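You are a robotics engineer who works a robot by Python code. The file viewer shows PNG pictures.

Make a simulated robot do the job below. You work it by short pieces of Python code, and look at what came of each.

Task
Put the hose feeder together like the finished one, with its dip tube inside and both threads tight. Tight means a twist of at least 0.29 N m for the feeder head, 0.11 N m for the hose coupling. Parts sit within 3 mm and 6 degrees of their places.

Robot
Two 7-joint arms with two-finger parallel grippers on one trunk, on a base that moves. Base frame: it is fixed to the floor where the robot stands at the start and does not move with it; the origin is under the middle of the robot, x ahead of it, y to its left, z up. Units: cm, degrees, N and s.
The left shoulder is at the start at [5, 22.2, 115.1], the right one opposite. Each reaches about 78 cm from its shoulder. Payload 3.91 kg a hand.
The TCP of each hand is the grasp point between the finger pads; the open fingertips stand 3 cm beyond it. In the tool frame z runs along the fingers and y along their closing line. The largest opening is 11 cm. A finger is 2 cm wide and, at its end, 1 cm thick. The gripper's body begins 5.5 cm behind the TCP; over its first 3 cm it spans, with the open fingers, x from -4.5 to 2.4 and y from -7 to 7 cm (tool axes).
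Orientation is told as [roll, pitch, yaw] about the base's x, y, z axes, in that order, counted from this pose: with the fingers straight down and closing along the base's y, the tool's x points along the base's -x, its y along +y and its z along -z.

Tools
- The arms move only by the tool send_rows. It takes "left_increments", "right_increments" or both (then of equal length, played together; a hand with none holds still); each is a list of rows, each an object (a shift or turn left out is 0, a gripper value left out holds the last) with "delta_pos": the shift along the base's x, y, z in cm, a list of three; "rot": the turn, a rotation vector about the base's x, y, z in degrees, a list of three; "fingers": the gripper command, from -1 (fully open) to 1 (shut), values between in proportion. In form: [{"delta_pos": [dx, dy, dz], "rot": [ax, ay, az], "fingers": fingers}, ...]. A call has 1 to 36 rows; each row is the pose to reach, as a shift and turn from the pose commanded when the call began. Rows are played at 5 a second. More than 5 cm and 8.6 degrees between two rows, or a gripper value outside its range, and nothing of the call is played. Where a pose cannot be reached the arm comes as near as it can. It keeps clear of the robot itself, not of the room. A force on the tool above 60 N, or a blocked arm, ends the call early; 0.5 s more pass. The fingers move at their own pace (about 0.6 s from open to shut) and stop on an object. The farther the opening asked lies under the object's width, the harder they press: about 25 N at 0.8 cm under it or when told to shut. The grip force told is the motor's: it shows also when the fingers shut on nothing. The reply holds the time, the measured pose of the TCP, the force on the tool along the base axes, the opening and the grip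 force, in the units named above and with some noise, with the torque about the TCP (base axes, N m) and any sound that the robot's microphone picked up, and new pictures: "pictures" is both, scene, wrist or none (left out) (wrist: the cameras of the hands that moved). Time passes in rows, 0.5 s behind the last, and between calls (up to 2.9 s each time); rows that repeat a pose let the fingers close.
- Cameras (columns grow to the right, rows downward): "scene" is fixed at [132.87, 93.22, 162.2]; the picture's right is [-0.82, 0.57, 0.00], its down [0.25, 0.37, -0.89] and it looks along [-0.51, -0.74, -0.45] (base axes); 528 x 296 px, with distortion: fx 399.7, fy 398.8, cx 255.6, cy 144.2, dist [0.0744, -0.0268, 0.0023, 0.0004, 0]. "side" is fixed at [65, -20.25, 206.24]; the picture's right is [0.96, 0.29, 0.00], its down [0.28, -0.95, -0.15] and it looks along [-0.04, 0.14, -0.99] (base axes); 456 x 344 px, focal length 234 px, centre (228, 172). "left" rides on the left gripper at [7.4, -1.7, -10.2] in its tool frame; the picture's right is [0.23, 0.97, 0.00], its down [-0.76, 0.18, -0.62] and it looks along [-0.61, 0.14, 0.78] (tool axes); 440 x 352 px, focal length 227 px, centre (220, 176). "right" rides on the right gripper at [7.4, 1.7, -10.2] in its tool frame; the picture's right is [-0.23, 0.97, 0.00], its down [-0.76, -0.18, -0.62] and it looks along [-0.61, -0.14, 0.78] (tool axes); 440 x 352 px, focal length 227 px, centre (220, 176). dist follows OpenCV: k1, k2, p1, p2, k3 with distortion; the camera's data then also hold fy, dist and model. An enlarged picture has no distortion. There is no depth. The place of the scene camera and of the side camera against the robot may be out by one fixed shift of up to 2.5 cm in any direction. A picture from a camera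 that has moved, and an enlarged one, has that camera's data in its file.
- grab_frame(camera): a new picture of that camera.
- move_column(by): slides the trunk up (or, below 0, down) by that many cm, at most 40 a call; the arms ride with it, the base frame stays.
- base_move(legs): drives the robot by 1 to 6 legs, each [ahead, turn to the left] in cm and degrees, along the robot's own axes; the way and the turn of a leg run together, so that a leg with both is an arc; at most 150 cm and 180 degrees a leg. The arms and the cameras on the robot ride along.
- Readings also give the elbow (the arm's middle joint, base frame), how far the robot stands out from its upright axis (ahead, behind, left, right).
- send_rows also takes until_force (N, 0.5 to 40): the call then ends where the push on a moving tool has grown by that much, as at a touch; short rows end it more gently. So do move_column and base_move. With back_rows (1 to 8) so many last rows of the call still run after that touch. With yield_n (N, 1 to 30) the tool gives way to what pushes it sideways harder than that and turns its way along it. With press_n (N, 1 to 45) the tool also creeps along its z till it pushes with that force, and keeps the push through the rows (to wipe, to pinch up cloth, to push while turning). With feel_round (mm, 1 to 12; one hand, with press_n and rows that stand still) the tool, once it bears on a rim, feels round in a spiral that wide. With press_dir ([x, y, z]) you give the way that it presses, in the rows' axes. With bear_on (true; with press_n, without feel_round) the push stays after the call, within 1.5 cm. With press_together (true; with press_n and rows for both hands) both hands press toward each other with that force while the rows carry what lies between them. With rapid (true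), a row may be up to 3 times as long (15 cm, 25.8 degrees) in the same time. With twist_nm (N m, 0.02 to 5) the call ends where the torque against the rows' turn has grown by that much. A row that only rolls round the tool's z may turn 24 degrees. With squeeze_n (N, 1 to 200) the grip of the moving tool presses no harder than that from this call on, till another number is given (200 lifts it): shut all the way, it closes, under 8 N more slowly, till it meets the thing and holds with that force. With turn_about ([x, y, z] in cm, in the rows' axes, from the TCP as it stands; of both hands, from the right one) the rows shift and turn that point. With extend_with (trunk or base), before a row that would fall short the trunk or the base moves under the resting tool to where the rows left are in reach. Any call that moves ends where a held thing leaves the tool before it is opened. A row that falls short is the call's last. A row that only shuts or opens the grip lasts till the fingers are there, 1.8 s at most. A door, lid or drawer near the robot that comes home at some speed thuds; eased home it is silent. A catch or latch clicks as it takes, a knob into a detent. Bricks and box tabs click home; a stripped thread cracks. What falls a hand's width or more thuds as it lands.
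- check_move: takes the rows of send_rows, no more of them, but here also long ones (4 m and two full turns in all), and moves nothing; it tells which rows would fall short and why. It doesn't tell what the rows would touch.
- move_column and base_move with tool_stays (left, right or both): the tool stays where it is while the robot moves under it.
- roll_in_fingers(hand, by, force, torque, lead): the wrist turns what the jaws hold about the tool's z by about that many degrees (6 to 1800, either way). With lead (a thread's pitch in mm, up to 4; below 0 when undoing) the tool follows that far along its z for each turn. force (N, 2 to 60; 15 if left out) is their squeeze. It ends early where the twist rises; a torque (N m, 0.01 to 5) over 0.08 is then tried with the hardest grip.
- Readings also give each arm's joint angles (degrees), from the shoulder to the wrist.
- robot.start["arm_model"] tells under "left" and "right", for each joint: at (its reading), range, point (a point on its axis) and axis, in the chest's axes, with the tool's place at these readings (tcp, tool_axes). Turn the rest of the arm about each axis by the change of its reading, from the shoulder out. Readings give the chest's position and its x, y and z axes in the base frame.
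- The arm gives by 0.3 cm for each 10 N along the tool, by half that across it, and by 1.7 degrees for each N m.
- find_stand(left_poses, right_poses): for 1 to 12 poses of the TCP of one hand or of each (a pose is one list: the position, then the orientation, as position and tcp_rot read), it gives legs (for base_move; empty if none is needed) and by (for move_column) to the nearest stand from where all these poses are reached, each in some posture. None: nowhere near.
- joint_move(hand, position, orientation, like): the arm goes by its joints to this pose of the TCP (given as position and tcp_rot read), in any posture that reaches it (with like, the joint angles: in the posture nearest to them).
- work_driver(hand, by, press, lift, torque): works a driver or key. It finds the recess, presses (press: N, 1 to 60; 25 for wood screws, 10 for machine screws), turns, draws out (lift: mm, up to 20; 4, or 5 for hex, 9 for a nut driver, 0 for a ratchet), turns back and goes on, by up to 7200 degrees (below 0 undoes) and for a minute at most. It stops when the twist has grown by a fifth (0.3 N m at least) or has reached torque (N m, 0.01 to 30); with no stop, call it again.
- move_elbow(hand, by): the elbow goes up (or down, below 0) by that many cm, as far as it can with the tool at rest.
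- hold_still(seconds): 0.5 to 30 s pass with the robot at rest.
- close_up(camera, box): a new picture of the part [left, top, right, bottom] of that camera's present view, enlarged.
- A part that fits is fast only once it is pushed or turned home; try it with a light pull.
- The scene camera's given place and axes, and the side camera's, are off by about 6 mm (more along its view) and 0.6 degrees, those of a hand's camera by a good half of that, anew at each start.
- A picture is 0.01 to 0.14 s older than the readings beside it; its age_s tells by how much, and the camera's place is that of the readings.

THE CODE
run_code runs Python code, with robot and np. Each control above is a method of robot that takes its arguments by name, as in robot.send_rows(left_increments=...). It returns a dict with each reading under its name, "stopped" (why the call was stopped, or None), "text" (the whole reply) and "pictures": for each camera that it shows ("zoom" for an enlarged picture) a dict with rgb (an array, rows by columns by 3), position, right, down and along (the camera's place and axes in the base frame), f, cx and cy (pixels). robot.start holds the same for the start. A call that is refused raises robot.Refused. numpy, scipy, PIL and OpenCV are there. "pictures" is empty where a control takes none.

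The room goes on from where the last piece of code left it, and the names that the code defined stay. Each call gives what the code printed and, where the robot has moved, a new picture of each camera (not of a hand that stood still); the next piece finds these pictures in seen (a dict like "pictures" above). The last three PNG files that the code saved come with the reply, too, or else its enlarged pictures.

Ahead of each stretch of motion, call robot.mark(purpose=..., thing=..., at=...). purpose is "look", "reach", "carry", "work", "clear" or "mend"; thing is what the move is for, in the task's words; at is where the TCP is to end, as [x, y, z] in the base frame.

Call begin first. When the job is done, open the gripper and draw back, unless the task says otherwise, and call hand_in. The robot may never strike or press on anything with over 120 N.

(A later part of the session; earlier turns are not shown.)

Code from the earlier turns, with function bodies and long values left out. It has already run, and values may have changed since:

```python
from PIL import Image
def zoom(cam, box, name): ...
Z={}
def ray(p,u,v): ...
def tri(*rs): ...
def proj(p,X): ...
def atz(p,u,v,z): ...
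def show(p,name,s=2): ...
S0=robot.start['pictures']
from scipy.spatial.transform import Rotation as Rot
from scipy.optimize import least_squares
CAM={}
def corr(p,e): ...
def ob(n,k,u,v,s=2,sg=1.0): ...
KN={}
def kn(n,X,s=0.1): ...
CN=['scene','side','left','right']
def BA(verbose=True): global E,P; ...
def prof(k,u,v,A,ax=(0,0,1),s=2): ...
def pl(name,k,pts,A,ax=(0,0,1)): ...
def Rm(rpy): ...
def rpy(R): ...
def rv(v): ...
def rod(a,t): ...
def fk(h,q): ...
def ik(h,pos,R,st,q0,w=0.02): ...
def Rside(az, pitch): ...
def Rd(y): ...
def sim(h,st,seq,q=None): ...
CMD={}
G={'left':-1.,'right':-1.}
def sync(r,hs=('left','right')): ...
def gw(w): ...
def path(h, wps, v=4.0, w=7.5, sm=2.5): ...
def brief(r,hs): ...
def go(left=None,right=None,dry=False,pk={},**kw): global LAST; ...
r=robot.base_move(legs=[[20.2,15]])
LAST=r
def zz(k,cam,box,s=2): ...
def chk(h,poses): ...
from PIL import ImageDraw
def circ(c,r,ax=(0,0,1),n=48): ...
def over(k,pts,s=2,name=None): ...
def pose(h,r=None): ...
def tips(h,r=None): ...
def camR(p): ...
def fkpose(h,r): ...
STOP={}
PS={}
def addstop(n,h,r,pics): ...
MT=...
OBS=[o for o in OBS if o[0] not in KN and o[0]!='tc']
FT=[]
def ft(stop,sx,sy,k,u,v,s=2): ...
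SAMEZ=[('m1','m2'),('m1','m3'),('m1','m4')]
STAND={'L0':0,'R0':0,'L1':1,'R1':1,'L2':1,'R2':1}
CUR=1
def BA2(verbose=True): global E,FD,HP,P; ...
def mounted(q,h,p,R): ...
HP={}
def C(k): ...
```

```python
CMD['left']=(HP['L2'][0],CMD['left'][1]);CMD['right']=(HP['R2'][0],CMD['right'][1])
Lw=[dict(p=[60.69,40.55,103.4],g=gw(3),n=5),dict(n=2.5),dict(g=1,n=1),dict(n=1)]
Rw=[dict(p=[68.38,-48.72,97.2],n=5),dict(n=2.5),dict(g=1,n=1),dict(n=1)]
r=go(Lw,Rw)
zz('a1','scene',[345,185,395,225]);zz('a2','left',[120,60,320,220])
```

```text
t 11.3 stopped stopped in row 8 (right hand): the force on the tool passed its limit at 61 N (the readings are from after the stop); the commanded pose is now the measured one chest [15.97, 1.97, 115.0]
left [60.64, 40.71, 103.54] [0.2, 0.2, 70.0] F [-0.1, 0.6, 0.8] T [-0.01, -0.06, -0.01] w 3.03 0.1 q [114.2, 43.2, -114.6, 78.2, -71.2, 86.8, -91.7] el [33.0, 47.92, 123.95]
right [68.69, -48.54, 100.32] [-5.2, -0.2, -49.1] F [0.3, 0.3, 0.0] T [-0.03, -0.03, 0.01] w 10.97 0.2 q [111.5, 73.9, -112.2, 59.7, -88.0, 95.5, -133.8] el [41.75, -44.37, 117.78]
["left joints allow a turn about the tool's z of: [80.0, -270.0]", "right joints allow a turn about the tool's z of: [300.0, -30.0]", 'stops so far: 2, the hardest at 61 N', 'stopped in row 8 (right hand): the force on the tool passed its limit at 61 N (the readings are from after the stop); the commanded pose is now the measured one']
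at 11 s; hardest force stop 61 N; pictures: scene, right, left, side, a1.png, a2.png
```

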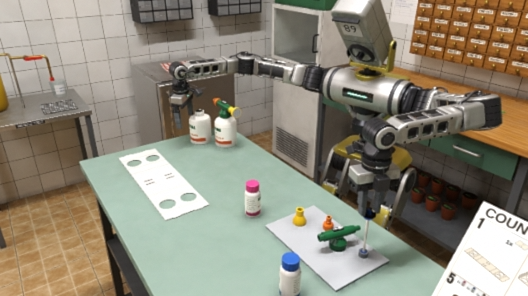

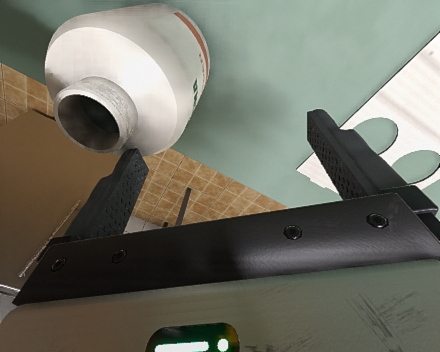

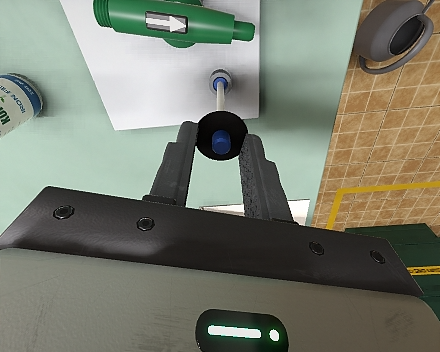

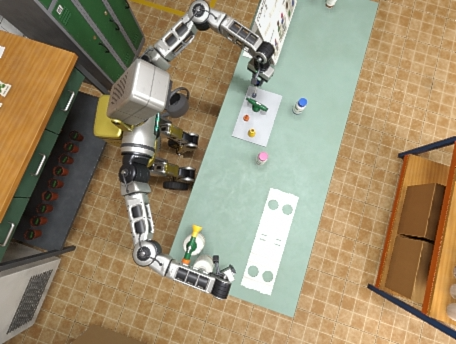

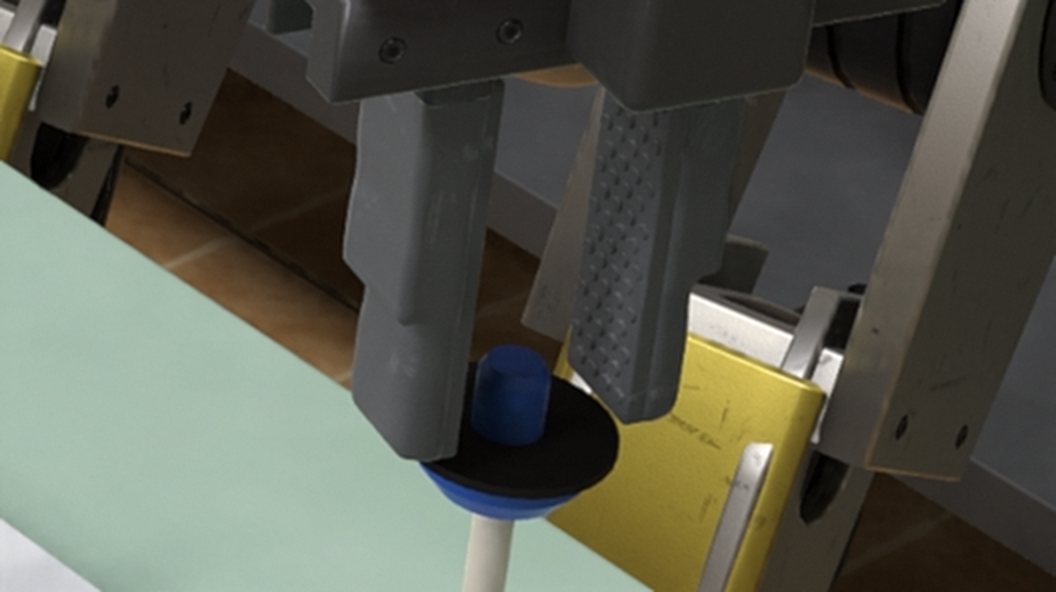

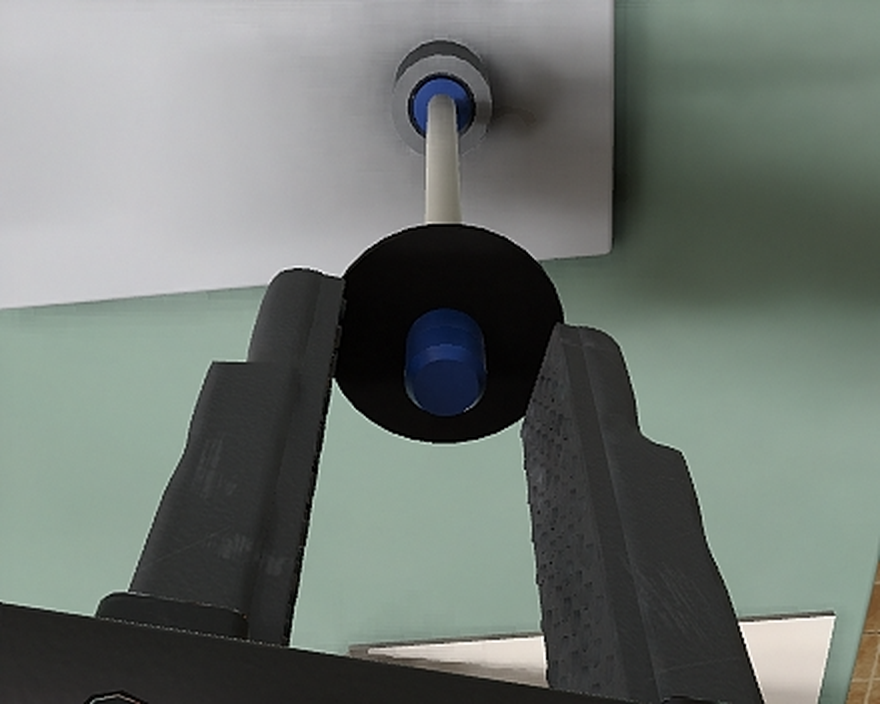

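```python
print(LAST['text'])
zz('a3','scene',[160,85,250,160]);zz('a4','side',[172,218,240,290]);zz('a5','right',[20,0,245,180])
for k in('a3','a4'): over(k,[P['farrow'],P['frose'],P['bot']]+tips('right'))
print(Z['a5']['position'],Z['a5']['along'],Z['x']['along'])
CM=dict(CMD);CMD['right']=(HP['R2'][0],Rd(-50));G['right']=-1.
for x in path('right',Rw)[0]: print(np.round(x['delta_pos'],2),np.round(x['rot'],2),round(x['fingers'],2))
CMD=CM;G['left']=gw(3)
```

```text
time_s: 11.3
left_position: [60.64, 40.71, 103.54]
left_tcp_rot: [0.2, 0.2, 70.0]
left_force: [-0.1, 0.6, 0.8]
left_torque: [-0.01, -0.06, -0.01]
left_grip_width: 3.03
left_gripper_force: 0.1
left_joint angles: [114.2, 43.2, -114.6, 78.2, -71.2, 86.8, -91.7]
left_elbow: [33.0, 47.92, 123.95]
right_position: [68.69, -48.54, 100.32]
right_tcp_rot: [-5.2, -0.2, -49.1]
right_force: [0.3, 0.3, 0.0]
right_torque: [-0.03, -0.03, 0.01]
right_grip_width: 10.97
right_gripper_force: 0.2
right_joint angles: [111.5, 73.9, -112.2, 59.7, -88.0, 95.5, -133.8]
right_elbow: [41.75, -44.37, 117.78]
left joints allow a turn about the tool's z of: [80.0, -270.0]
right joints allow a turn about the tool's z of: [300.0, -30.0]
trunk travel left (down, up): [-39.4, 8.8]
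robot x, y, heading: [16.19, 1.88, 12.5]
stands out: [57.9, 29.3, 48.4, 65.1]
chest position: [15.97, 1.97, 115.0]
chest axes: [[0.9762, 0.217, 0.0005], [-0.217, 0.9762, -0.0009], [-0.0007, 0.0007, 1.0]]
stops so far: 2, the hardest at 61 N
stopped in row 8 (right hand): the force on the tool passed its limit at 61 N (the readings are from after the stop); the commanded pose is now the measured one
[ 65.72 -41.39 110.09] [ 0.2426 -0.5977 -0.7641] [ 0.2797 -0.5557 -0.783 ]
[ 0.01  0.   -0.39] [0. 0. 0.] -1.0
[ 0.05  0.01 -1.49] [0. 0. 0.] -1.0
[ 0.11  0.02 -3.19] [0. 0. 0.] -1.0
[ 0.17  0.04 -4.97] [0. 0. 0.] -1.0
[ 0.23  0.05 -6.74] [0. 0. 0.] -1.0
[ 0.28  0.06 -8.13] [0. 0. 0.] -1.0
[ 0.3   0.06 -8.77] [0. 0. 0.] -1.0
[ 0.3   0.06 -8.87] [0. 0. 0.] -0.92
[ 0.3   0.06 -8.87] [0. 0. 0.] -0.24
[ 0.3   0.06 -8.87] [0. 0. 0.] 0.56
[ 0.3   0.06 -8.87] [0. 0. 0.] 1.0
[ 0.3   0.06 -8.87] [0. 0. 0.] 1.0
at 11 s; pictures: a5.png, a3.png, a4.png
```

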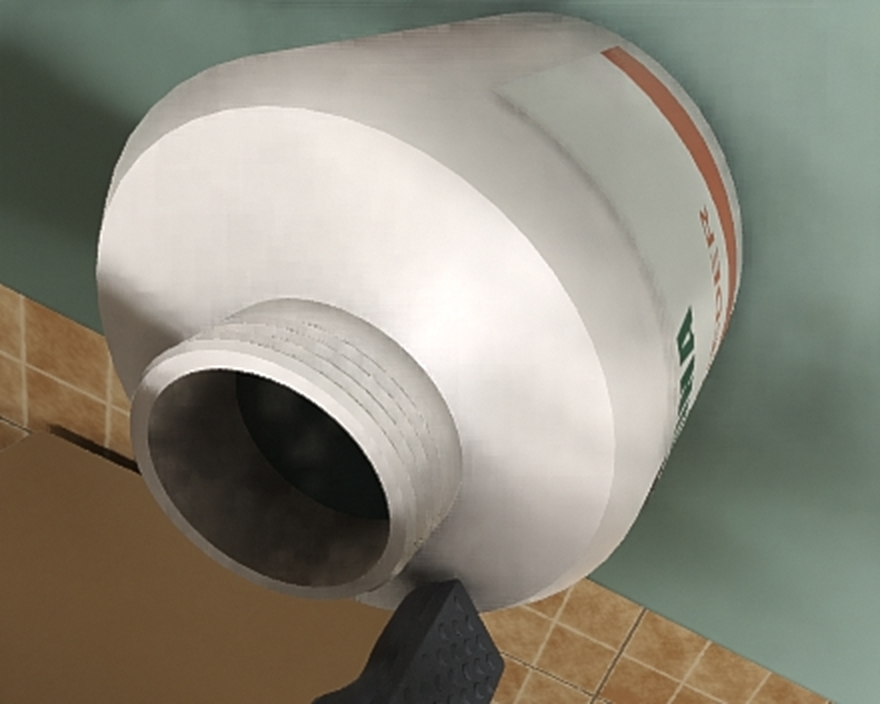

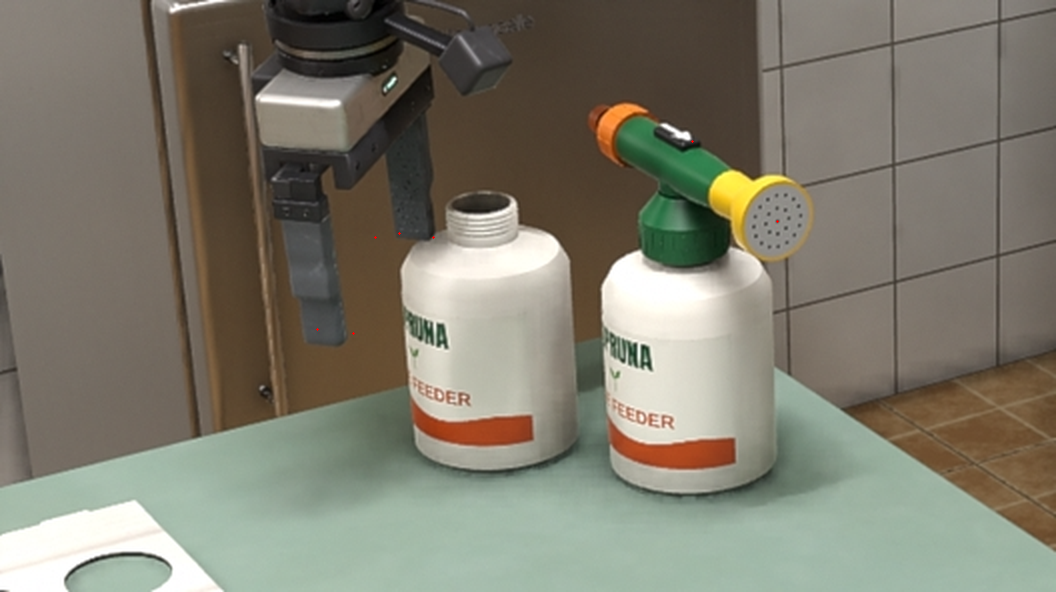

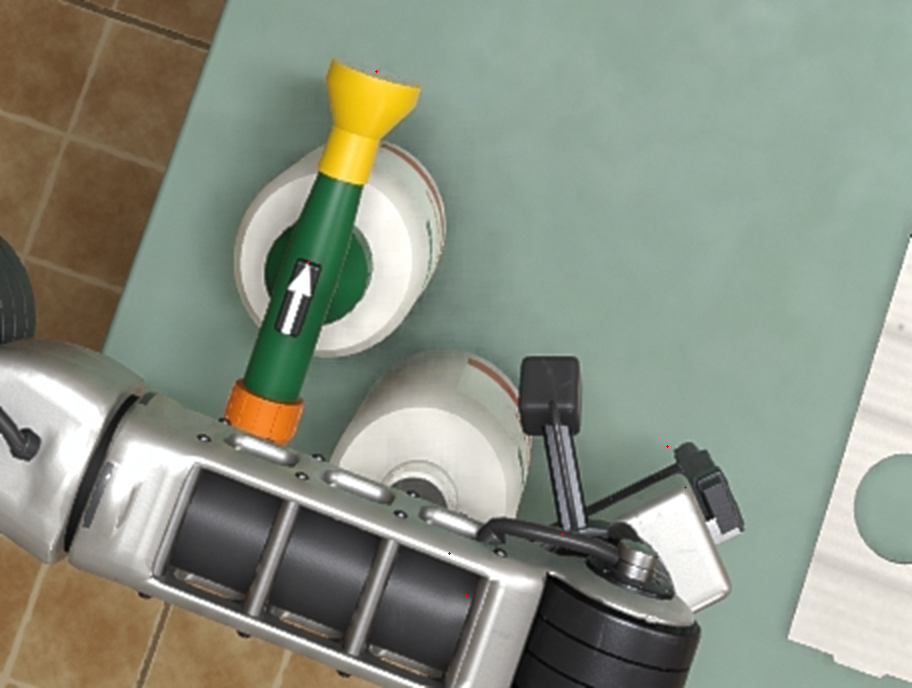

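```python
def fitcirc(k,pts,r,z0=None,s=2):
    c=C(k)
    def f(x):
        z=x[2] if z0 is None else z0
        return [np.linalg.norm(atzf(c,u/s,v/s,z)[:2]-x[:2])-(r if z0 is None else x[2]) for u,v in pts]
    m=np.mean([atzf(c,u/s,v/s,z0 or 100) for u,v in pts],0)
    if z0 is not None: m[2]=r
    o=least_squares(f,m);return np.round(o.x,2),round(float(np.std(o.fun)),3)
def atzf(p,u,v,z):
    o,d=ray(p,u,v);return o+d*(z-o[2])/d[2]
print('before',fitcirc('x',[(349,448),(529,448),(439,368),(439,534)],1.6,99.85))
print('now',fitcirc('a5',[(147,432),(222,369),(389,520),(320,587)],1.6,99.85))
print(atz(C('a3'),481/2,203/2,99.85))
```

```text
before (array([ 68.41, -48.79,   1.6 ]), 0.006)
now (array([ 61.35, -49.88,   1.6 ]), 0.01)
[ 61.58 -49.86  99.85]
at 11 s; pictures: none, as the robot has not moved
```

```python
robot.mark(purpose='reach',thing='dip tube',at=[60.69,40.55,103.4])
go([dict(p=[60.69,40.57,103.38],R=Rd(70),n=1),dict(g=1,n=1),dict(n=1)],pk=dict(sm=0.1))
Rw=[dict(p=[68.7,-48.5,105],R=Rd(-47),n=2),dict(p=[61.4,-49.9,104.6],R=Rd(-38),g=gw(7),n=3.5)]
c=go(None,Rw,dry=True,pk=dict(sm=2))
if 'every row' in c['text']:
    robot.mark(purpose='mend',thing='bottle of the hose feeder',at=[61.4,-49.9,101.2])
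    go(None,Rw,pk=dict(sm=2))
    zz('a6','right',[125,40,325,200]);over('a6',circ([61.4,-49.9,99.85],1.6))
```

```text
t 12.2 stopped None chest [16.21, 1.78, 115.05]
left [60.8, 40.34, 103.6] [0.2, 0.1, 70.0] F [0.6, -0.1, 0.1] T [0.03, 0.0, -0.01] w 1.05 25.0 q [114.0, 43.0, -114.6, 78.3, -71.3, 86.5, -91.4] el [32.96, 47.86, 123.62]
['left_mean force: [-0.48, -0.02, 0.1]', 'right_mean force: [0.28, -0.08, 1.0]', "left joints allow a turn about the tool's z of: [80.0, -270.0]", 'stops so far: 2, the hardest at 61 N']
8 rows
every row is in reach
t 14.2 stopped None chest [16.2, 1.77, 115.05]
right [61.5, -50.03, 104.65] [1.6, 0.1, -38.2] F [0.9, 0.1, 0.8] T [-0.03, 0.0, 0.0] w 6.95 0.1 q [120.9, 91.3, -103.4, 77.6, -93.2, 106.0, -143.1] el [33.68, -47.62, 115.5]
["right joints allow a turn about the tool's z of: [310.0, -20.0]", 'stops so far: 2, the hardest at 61 N']
at 14 s; pictures: scene, right, left, side, a6.png
```

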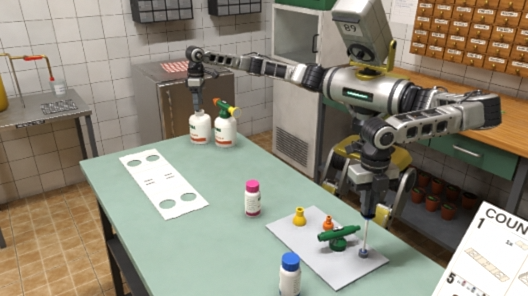

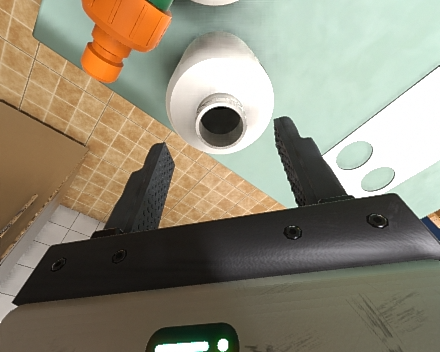

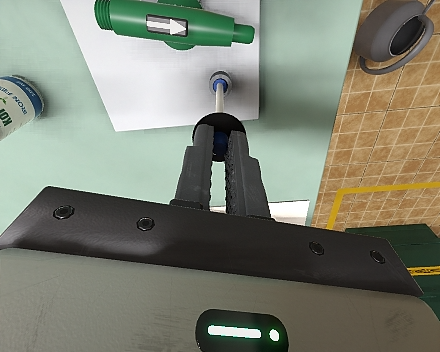

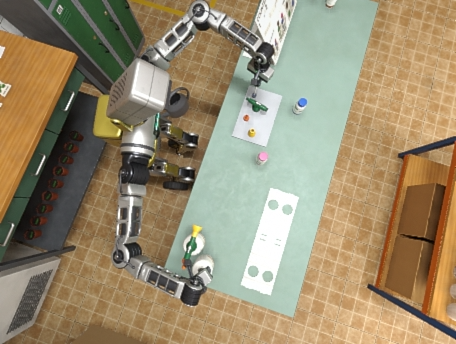

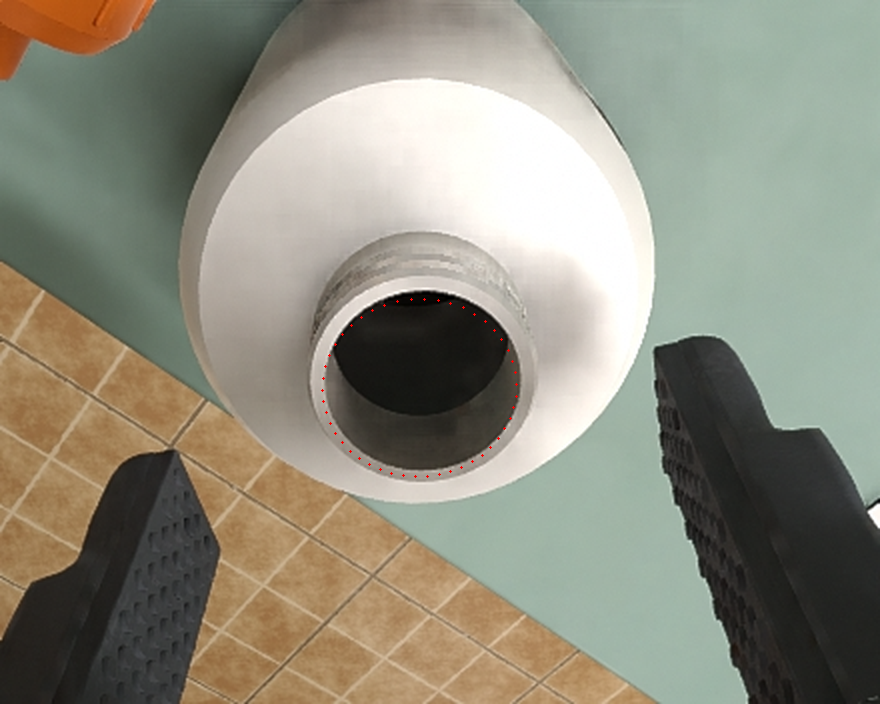

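```python
sync(LAST,['right'])
robot.mark(purpose='reach',thing='bottle of the hose feeder',at=[61.35,-49.8,101.2])
r=go(None,[dict(p=[61.35,-49.8,101.2],R=Rd(-38),n=3)],pk=dict(sm=1),until_force=8)
if not r['stopped']:
    r=go(None,[dict(g=1,n=1),dict(n=1)],pk=dict(sm=.1))
zz('a7','scene',[175,90,235,150])
```

```text
t 15.9 stopped None chest [16.21, 1.77, 115.05]
right [61.25, -49.82, 101.0] [0.2, -0.1, -38.3] F [0.7, 0.4, 0.1] T [-0.01, 0.01, 0.0] w 6.95 0.1 q [116.8, 92.9, -105.8, 80.5, -93.2, 100.5, -141.8] el [32.85, -48.01, 114.84]
["right joints allow a turn about the tool's z of: [310.0, -30.0]", 'stops so far: 2, the hardest at 61 N']
t 16.9 stopped None chest [16.19, 1.79, 115.06]
right [61.43, -49.76, 101.2] [0.1, -0.1, -37.9] F [0.1, -0.7, 4.3] T [-0.06, 0.06, 0.04] w 3.68 25.3 q [116.8, 92.9, -105.5, 80.5, -93.2, 100.7, -142.1] el [32.79, -48.07, 114.76]
['left_mean force: [-0.47, 0.37, 1.11]', 'right_mean force: [-0.04, 0.04, 2.92]', "right joints allow a turn about the tool's z of: [310.0, -30.0]", 'stops so far: 2, the hardest at 61 N']
at 17 s; pictures: scene, right, side, a7.png
```

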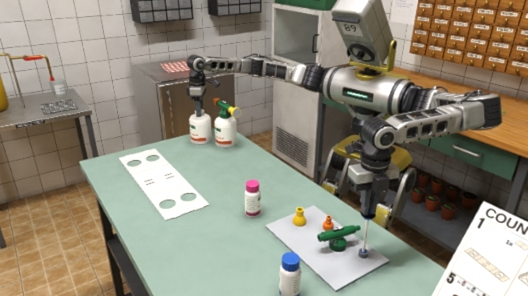

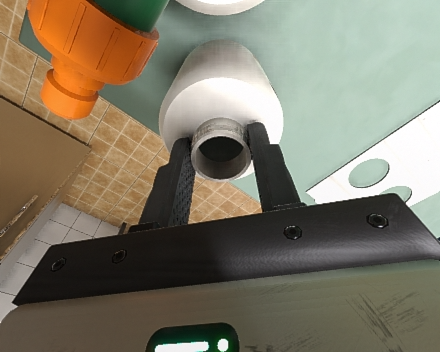

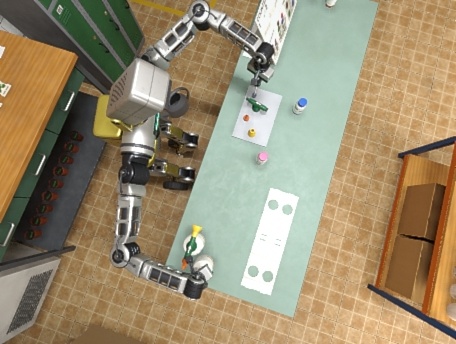

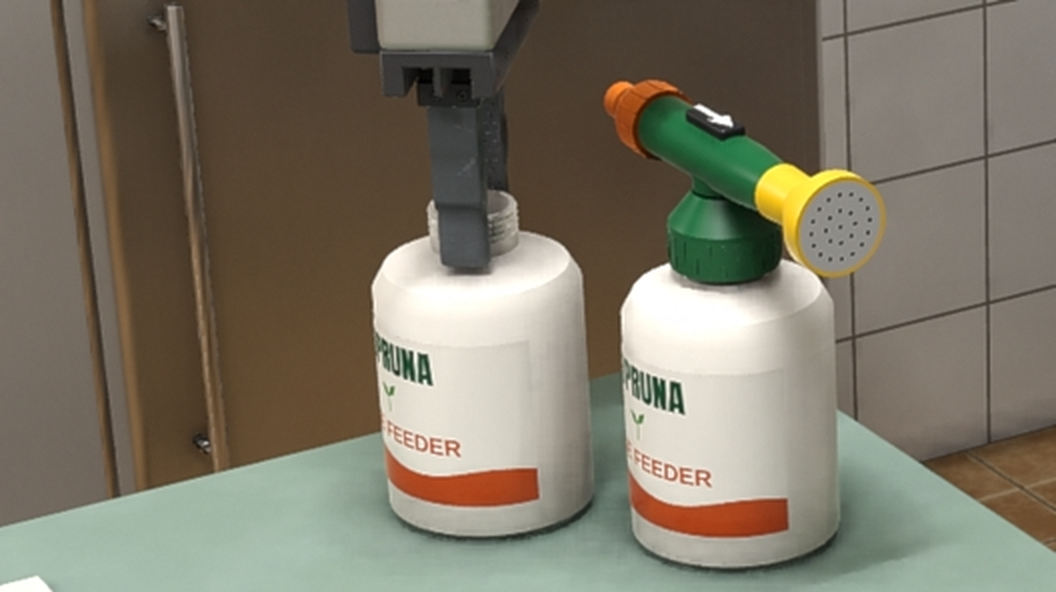

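```python
W=np.array([58,3.])
Rw=[dict(p=[62,-49.9,103.7],n=1.5),dict(p=[68,-47.5,106],R=Rd(-36),v=3),dict(p=[68,-27,106],R=Rd(-15),v=3.6),dict(p=[58.3,2,103.6],R=Rd(20),v=3.6),dict(p=[*W,102],n=1.5)]
c=go(None,Rw,dry=True)
if 'every row' in c['text']:
    robot.mark(purpose='carry',thing='bottle of the hose feeder',at=[*map(float,W),101.2])
    r=go(None,Rw)
    if not r['stopped']:
        r=go(None,[dict(p=[*W,100.9],n=5)],pk=dict(sm=.1),until_force=3)
zz('a8','scene',[240,120,340,220])
```

```text
22 rows
every row is in reach
t 21.8 stopped None chest [16.19, 1.86, 115.2]
right [57.77, 3.02, 101.92] [-0.1, -0.2, 20.0] F [-0.5, -0.4, -0.6] T [-0.02, 0.0, -0.02] w 3.68 25.0 q [108.8, 28.6, -101.9, 104.6, -74.9, 83.5, -114.2] el [53.89, -25.78, 123.63]
["right joints allow a turn about the tool's z of: [310.0, -60.0]", 'stops so far: 2, the hardest at 61 N']
t 23.2 stopped stopped in row 5 (right hand): the force on the tool changed by as much as was asked; the commanded pose now lies on the row's line, as far along as the tool got chest [16.2, 1.86, 115.2]
right [57.89, 3.11, 101.21] [-0.1, -0.2, 20.0] F [-0.3, -0.6, 0.6] T [0.02, -0.01, -0.03] w 3.68 25.2 q [108.1, 28.4, -102.3, 104.6, -75.6, 82.9, -114.0] el [54.01, -25.43, 123.54]
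["right joints allow a turn about the tool's z of: [310.0, -60.0]", 'stops so far: 2, the hardest at 61 N', "stopped in row 5 (right hand): the force on the tool changed by as much as was asked; the commanded pose now lies on the row's line, as far along as the tool got"]
at 23 s; pictures: scene, right, side, a8.png
```

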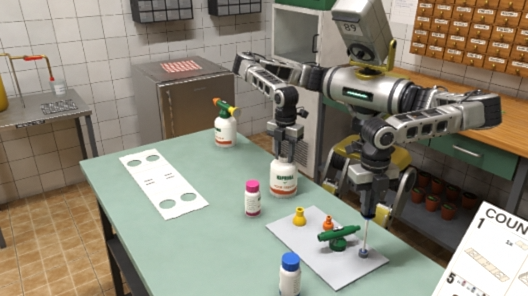

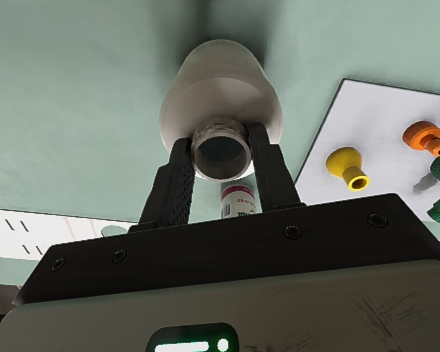

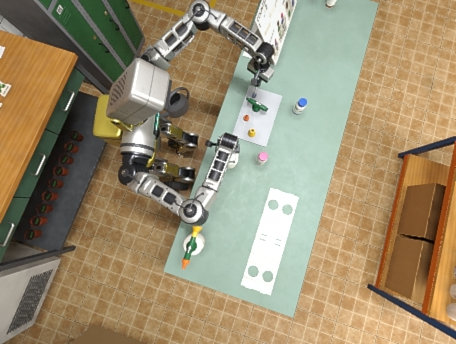

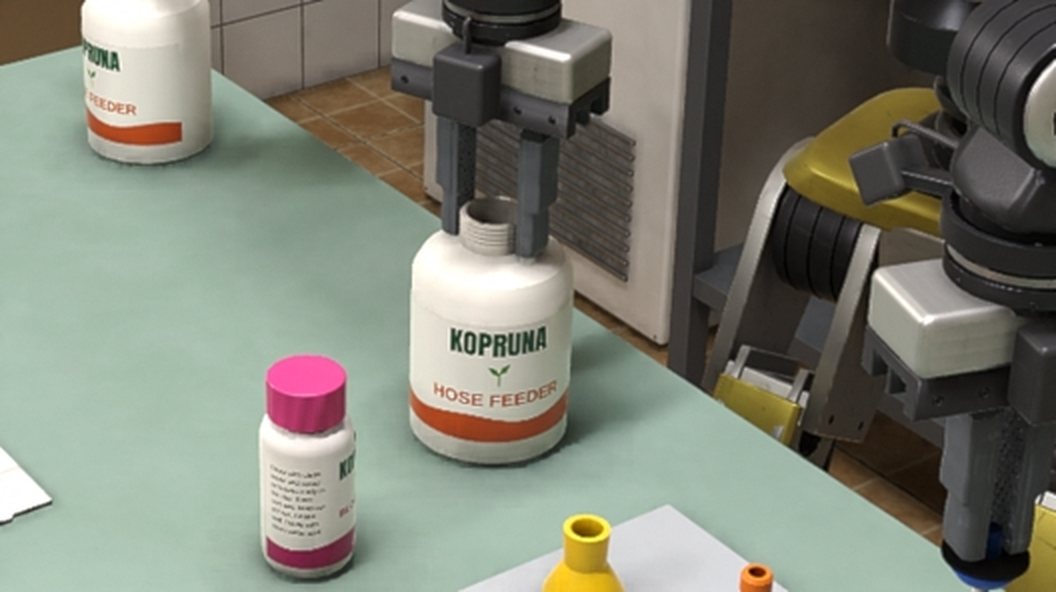

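```python
zz('a9','right',[300,70,440,200]);addstop('R3','right',LAST,['a9']);STAND['R3']=1
robot.mark(purpose='clear',thing='bottle of the hose feeder',at=[59,-18,108])
r=go(None,[dict(g=gw(6.5),n=1),dict(n=2),dict(p=[57.9,3.0,106],n=2),dict(p=[59,-18,108],R=Rd(10))],pk=dict(sm=2))
Lw=[dict(p=[60.7,40.55,106.5],n=2.5),dict(p=[60.7,40.3,112.5]),dict(p=[58.5,12,118.6],R=Rd(75),v=3.6),dict(p=[57.9,3.05,118.4],R=Rd(77),v=3)]
c=go(Lw,dry=True)
if 'every row' in c['text'] and not r['stopped']:
    robot.mark(purpose='carry',thing='dip tube',at=[57.9,3.05,103.4])
    r=go(Lw)
zz('b1','scene',[255,100,325,175]);zz('b2','left',[140,40,300,170])
over('b1',circ([57.9,3.05,99.85],1.6));over('b2',circ([57.9,3.05,99.85],1.6))
```

```text
t 26.6 stopped None chest [16.19, 1.85, 115.21]
right [59.14, -18.21, 108.09] [0.2, 0.0, 10.1] F [0.1, -0.2, 0.1] T [0.01, 0.0, 0.02] w 6.49 0.1 q [117.6, 66.1, -99.4, 113.8, -73.1, 99.9, -129.2] el [43.77, -42.18, 121.25]
["right joints allow a turn about the tool's z of: [300.0, -40.0]", 'stops so far: 2, the hardest at 61 N']
18 rows
every row is in reach
t 30.6 stopped None chest [16.2, 1.86, 115.22]
left [58.22, 2.66, 118.52] [0.3, 0.0, 76.9] F [0.8, 0.6, -0.3] T [0.0, 0.01, 0.0] w 1.08 25.0 q [128.0, -5.9, -100.4, 61.6, -50.0, 96.7, -49.3] el [40.19, 24.85, 132.98]
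["left joints allow a turn about the tool's z of: [130.0, -220.0]", 'stops so far: 2, the hardest at 61 N']
at 31 s; pictures: scene, right, left, side, a9.png, b1.png, b2.png
```

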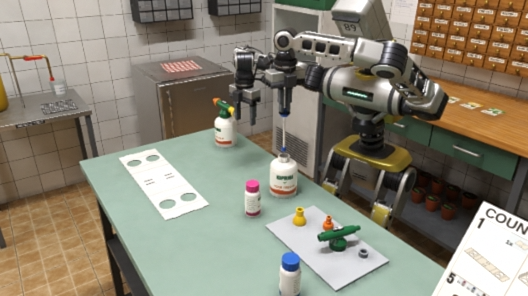

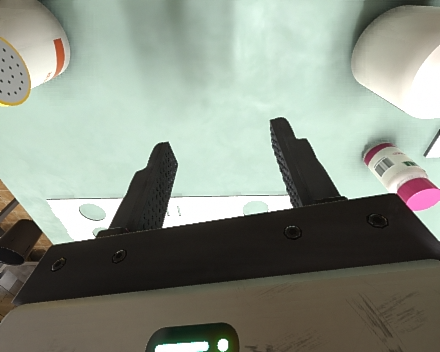

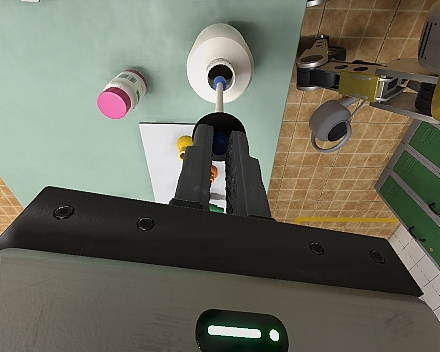

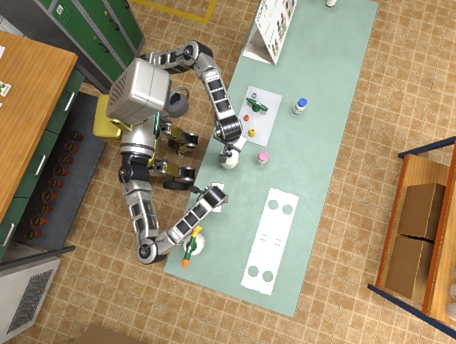

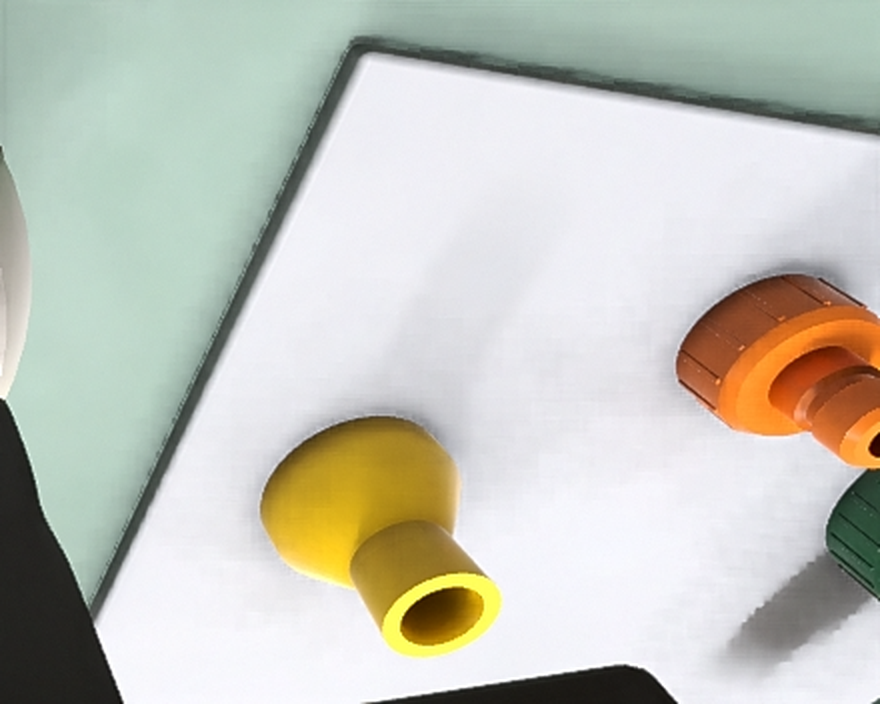

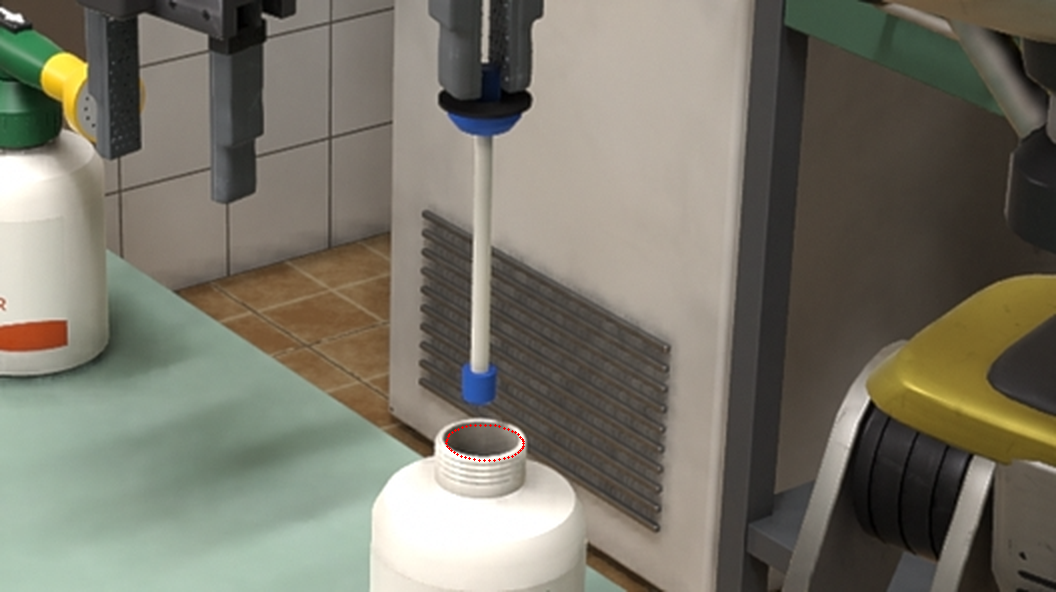

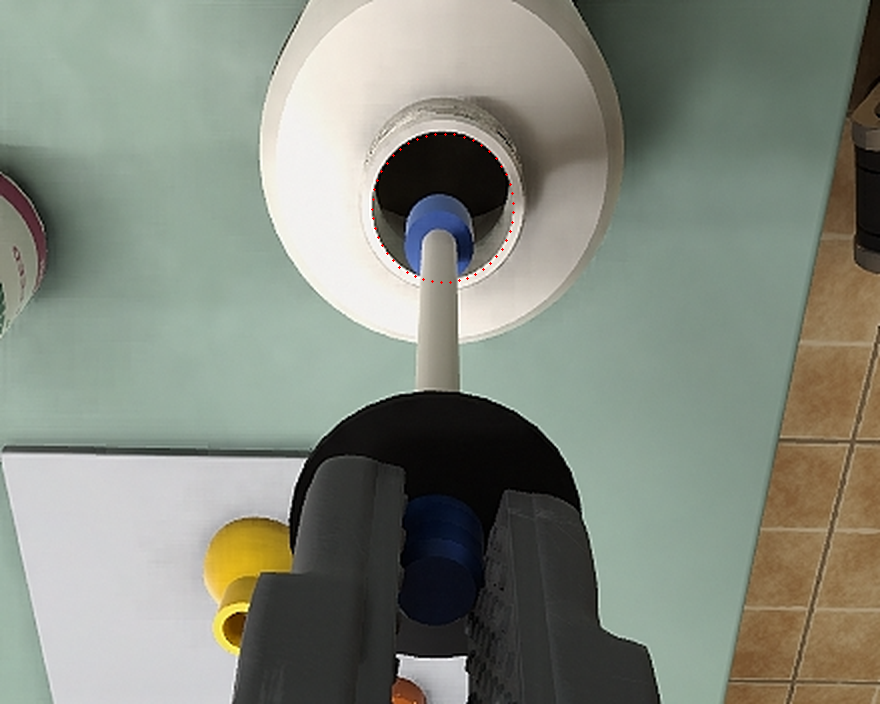

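```python
def best(h,k,r=None):
    p,R=pose(h,r);c=Z[k] if isinstance(k,str) else k;R2=camR(c)@MT[h][1].T;p2=c['position']-R2@MT[h][0]
    return (p+p2)/2,Rot.from_matrix([R,R2]).mean().as_matrix()
def toolcam(k): return corr(mounted(Z[k],CAM[k],np.zeros(3),np.eye(3)),E[CAM[k]])
pb,Rb=best('left','b2');print(pb,rpy(Rb))
print('knob in tool',atz(toolcam('b2'),438/2,590/2,2.0),'disc',atz(toolcam('b2'),437/2,391/2,3.35),atz(toolcam('b2'),437/2,657/2,3.3))
nb=fitcirc('b2',[(373,205),(511,205),(442,132),(410,270),(478,268)],1.6,99.85);print(nb,atz(C('b1'),480/2,440/2,99.85))
CMD['left']=(pb,CMD['left'][1])
off=atz(toolcam('b2'),438/2,590/2,2.0);off[2]=0
Wb=np.array([57.97,3.0]);T=Wb-(Rb@off)[:2];print(T)
r=go([dict(p=[*T,116.5],n=1.5),dict(p=[*T,104.6],v=2.5)],pk=dict(sm=2))
if not r['stopped']: r=go([dict(p=[*T,102.6],n=7)],pk=dict(sm=.1),until_force=3)
zz('b3','scene',[262,132,308,172])
```

```text
[ 58.14066815   2.67182633 118.50150598] [ 3.34872066e-01 -6.56277175e-03  7.68778306e+01]
knob in tool [-0.06  0.02  2.  ] disc [ 1.78 -0.42  3.35] [-1.89  0.42  3.3 ]
(array([57.93,  2.98,  1.56]), 0.007) [57.92  2.74 99.85]
[57.97585575  2.93702624]
t 32.8 stopped None chest [16.2, 1.86, 115.24]
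left [57.87, 3.05, 104.55] [0.3, 0.0, 76.9] F [0.1, 0.1, -1.4] T [-0.01, 0.01, 0.01] w 1.08 24.6 q [117.6, -2.5, -108.3, 79.4, -58.3, 78.2, -41.6] el [42.58, 27.39, 128.4]
["left joints allow a turn about the tool's z of: [130.0, -200.0]", 'stops so far: 2, the hardest at 61 N']
t 34.4 stopped stopped in row 5 (left hand): the force on the tool changed by as much as was asked; the commanded pose now lies on the row's line, as far along as the tool got chest [16.19, 1.86, 115.24]
left [57.89, 3.21, 103.59] [0.3, 0.0, 76.9] F [0.2, -0.2, 0.7] T [0.05, -0.03, 0.01] w 1.08 24.9 q [116.7, -2.6, -108.9, 79.9, -59.1, 77.2, -41.3] el [43.06, 27.04, 128.09]
["left joints allow a turn about the tool's z of: [130.0, -210.0]", 'stops so far: 2, the hardest at 61 N', "stopped in row 5 (left hand): the force on the tool changed by as much as was asked; the commanded pose now lies on the row's line, as far along as the tool got"]
at 34 s; pictures: scene, left, side, b3.png
```

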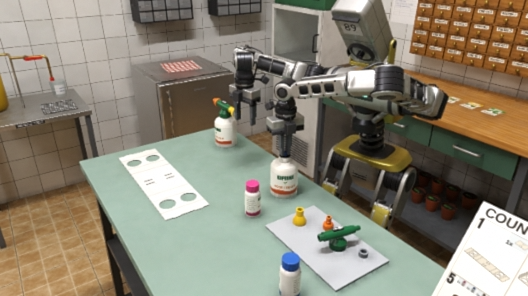

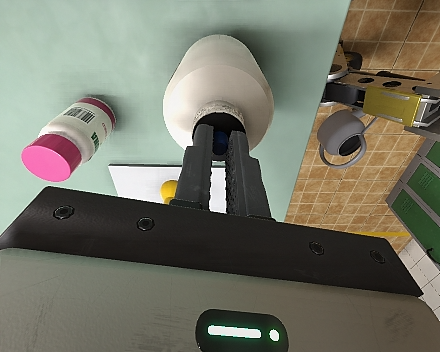

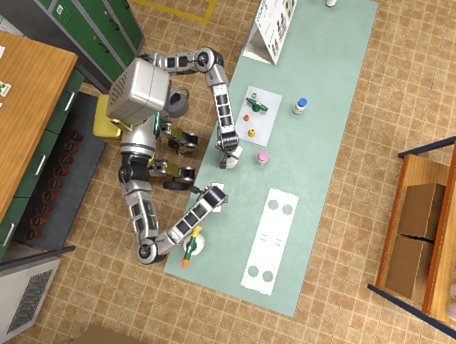

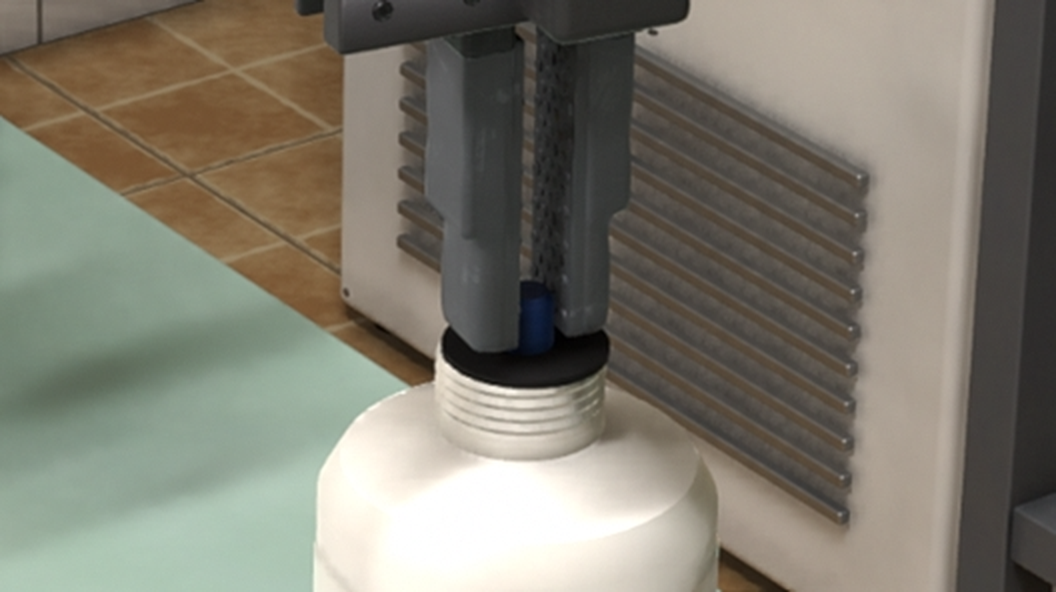

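```python
zz('b4','left',[175,88,265,160]);zz('b5','scene',[270,146,298,168])
print(best('left','b4')[0])
```

```text
[ 57.83378543   3.2156163  103.57187617]
at 34 s; pictures: b4.png, b5.png
```

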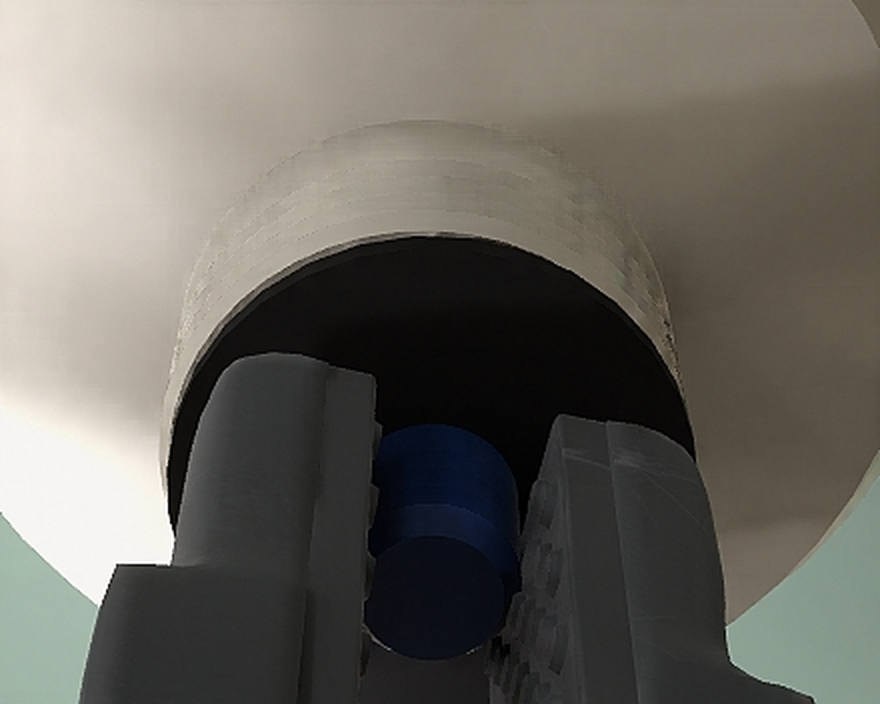

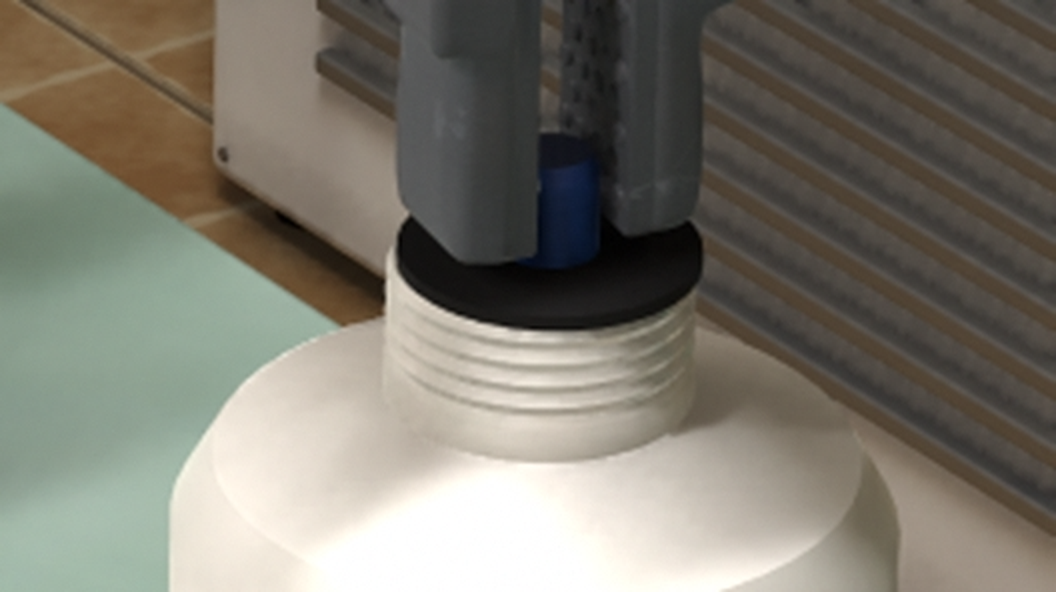

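```python
CMD['left']=best('left','b4');p=CMD['left'][0]
robot.mark(purpose='work',thing='dip tube',at=[57.95,3.1,103.3])
r=go([dict(p=p+[.09,-.1,0],n=1),dict(p=p+[.09,-.1,-.3],n=1)],pk=dict(sm=.1))
zz('b5','scene',[270,146,298,168])
```

```text
t 35.1 stopped None chest [16.07, 1.71, 115.34]
left [57.87, 3.02, 103.69] [0.3, 0.0, 77.0] F [-0.7, 0.5, 6.6] T [0.03, -0.05, 0.02] w 1.08 25.1 q [116.6, -2.9, -108.9, 79.5, -59.1, 77.3, -41.3] el [42.99, 27.13, 127.73]
["left joints allow a turn about the tool's z of: [130.0, -200.0]", 'stops so far: 2, the hardest at 61 N']
at 35 s; pictures: scene, side, b5.png
```

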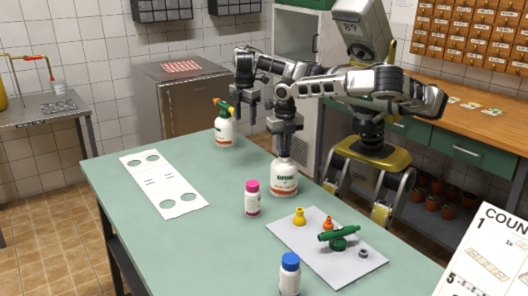

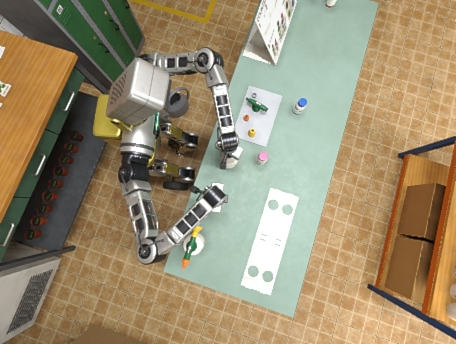

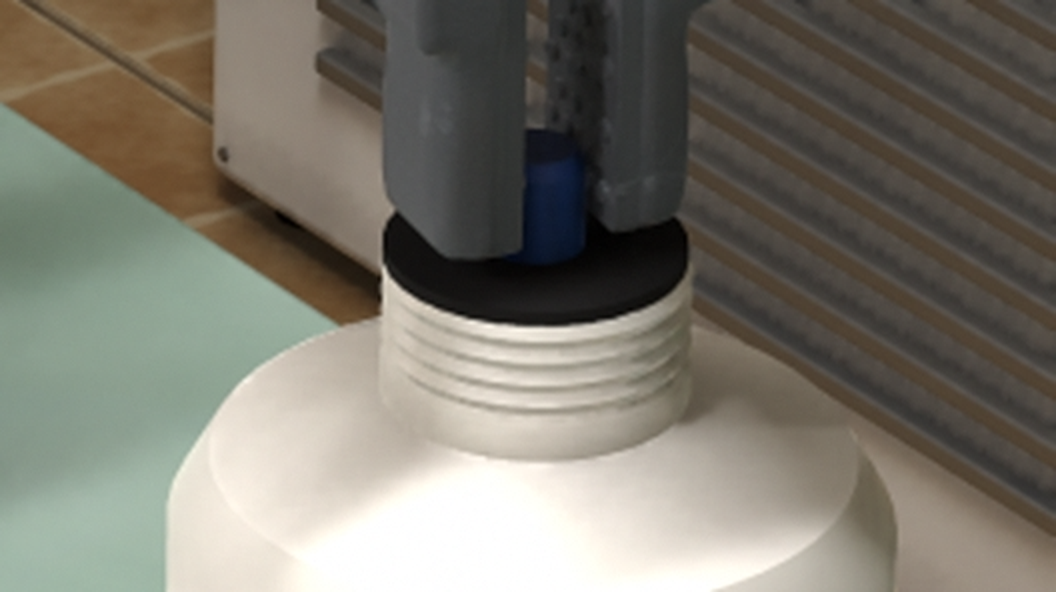

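```python
p=CMD['left'][0]
Lw=[dict(g=gw(5.5),n=1),dict(n=2),dict(p=p+[0,0.5,4],n=2),dict(p=[63.3,32.5,102.5],R=Rd(160)),dict(p=[63.62,34.27,98.5],R=Rd(166),n=2)]
c=go(Lw,dry=True,pk=dict(sm=2))
if 'every row' in c['text']:
    robot.mark(purpose='reach',thing='feeder head',at=[63.62,34.27,93.0])
    r=go(Lw,pk=dict(sm=2))
zz('b6','left',[110,0,350,190]);zz('b7','scene',[312,205,372,257]);zz('b8','left',[0,0,440,352])
```

```text
20 rows
every row is in reach
t 40.6 stopped None chest [16.12, 1.7, 115.31]
left [63.44, 34.14, 98.39] [-0.1, 0.0, 166.3] F [0.9, -0.2, -0.2] T [0.02, 0.0, 0.01] w 5.45 0.1 q [113.0, 31.1, -125.1, 76.7, -64.8, 73.9, 9.6] el [37.3, 43.62, 124.63]
["left joints allow a turn about the tool's z of: [180.0, -170.0]", 'stops so far: 2, the hardest at 61 N']
at 41 s; pictures: scene, left, side, b6.png, b7.png, b8.png
```

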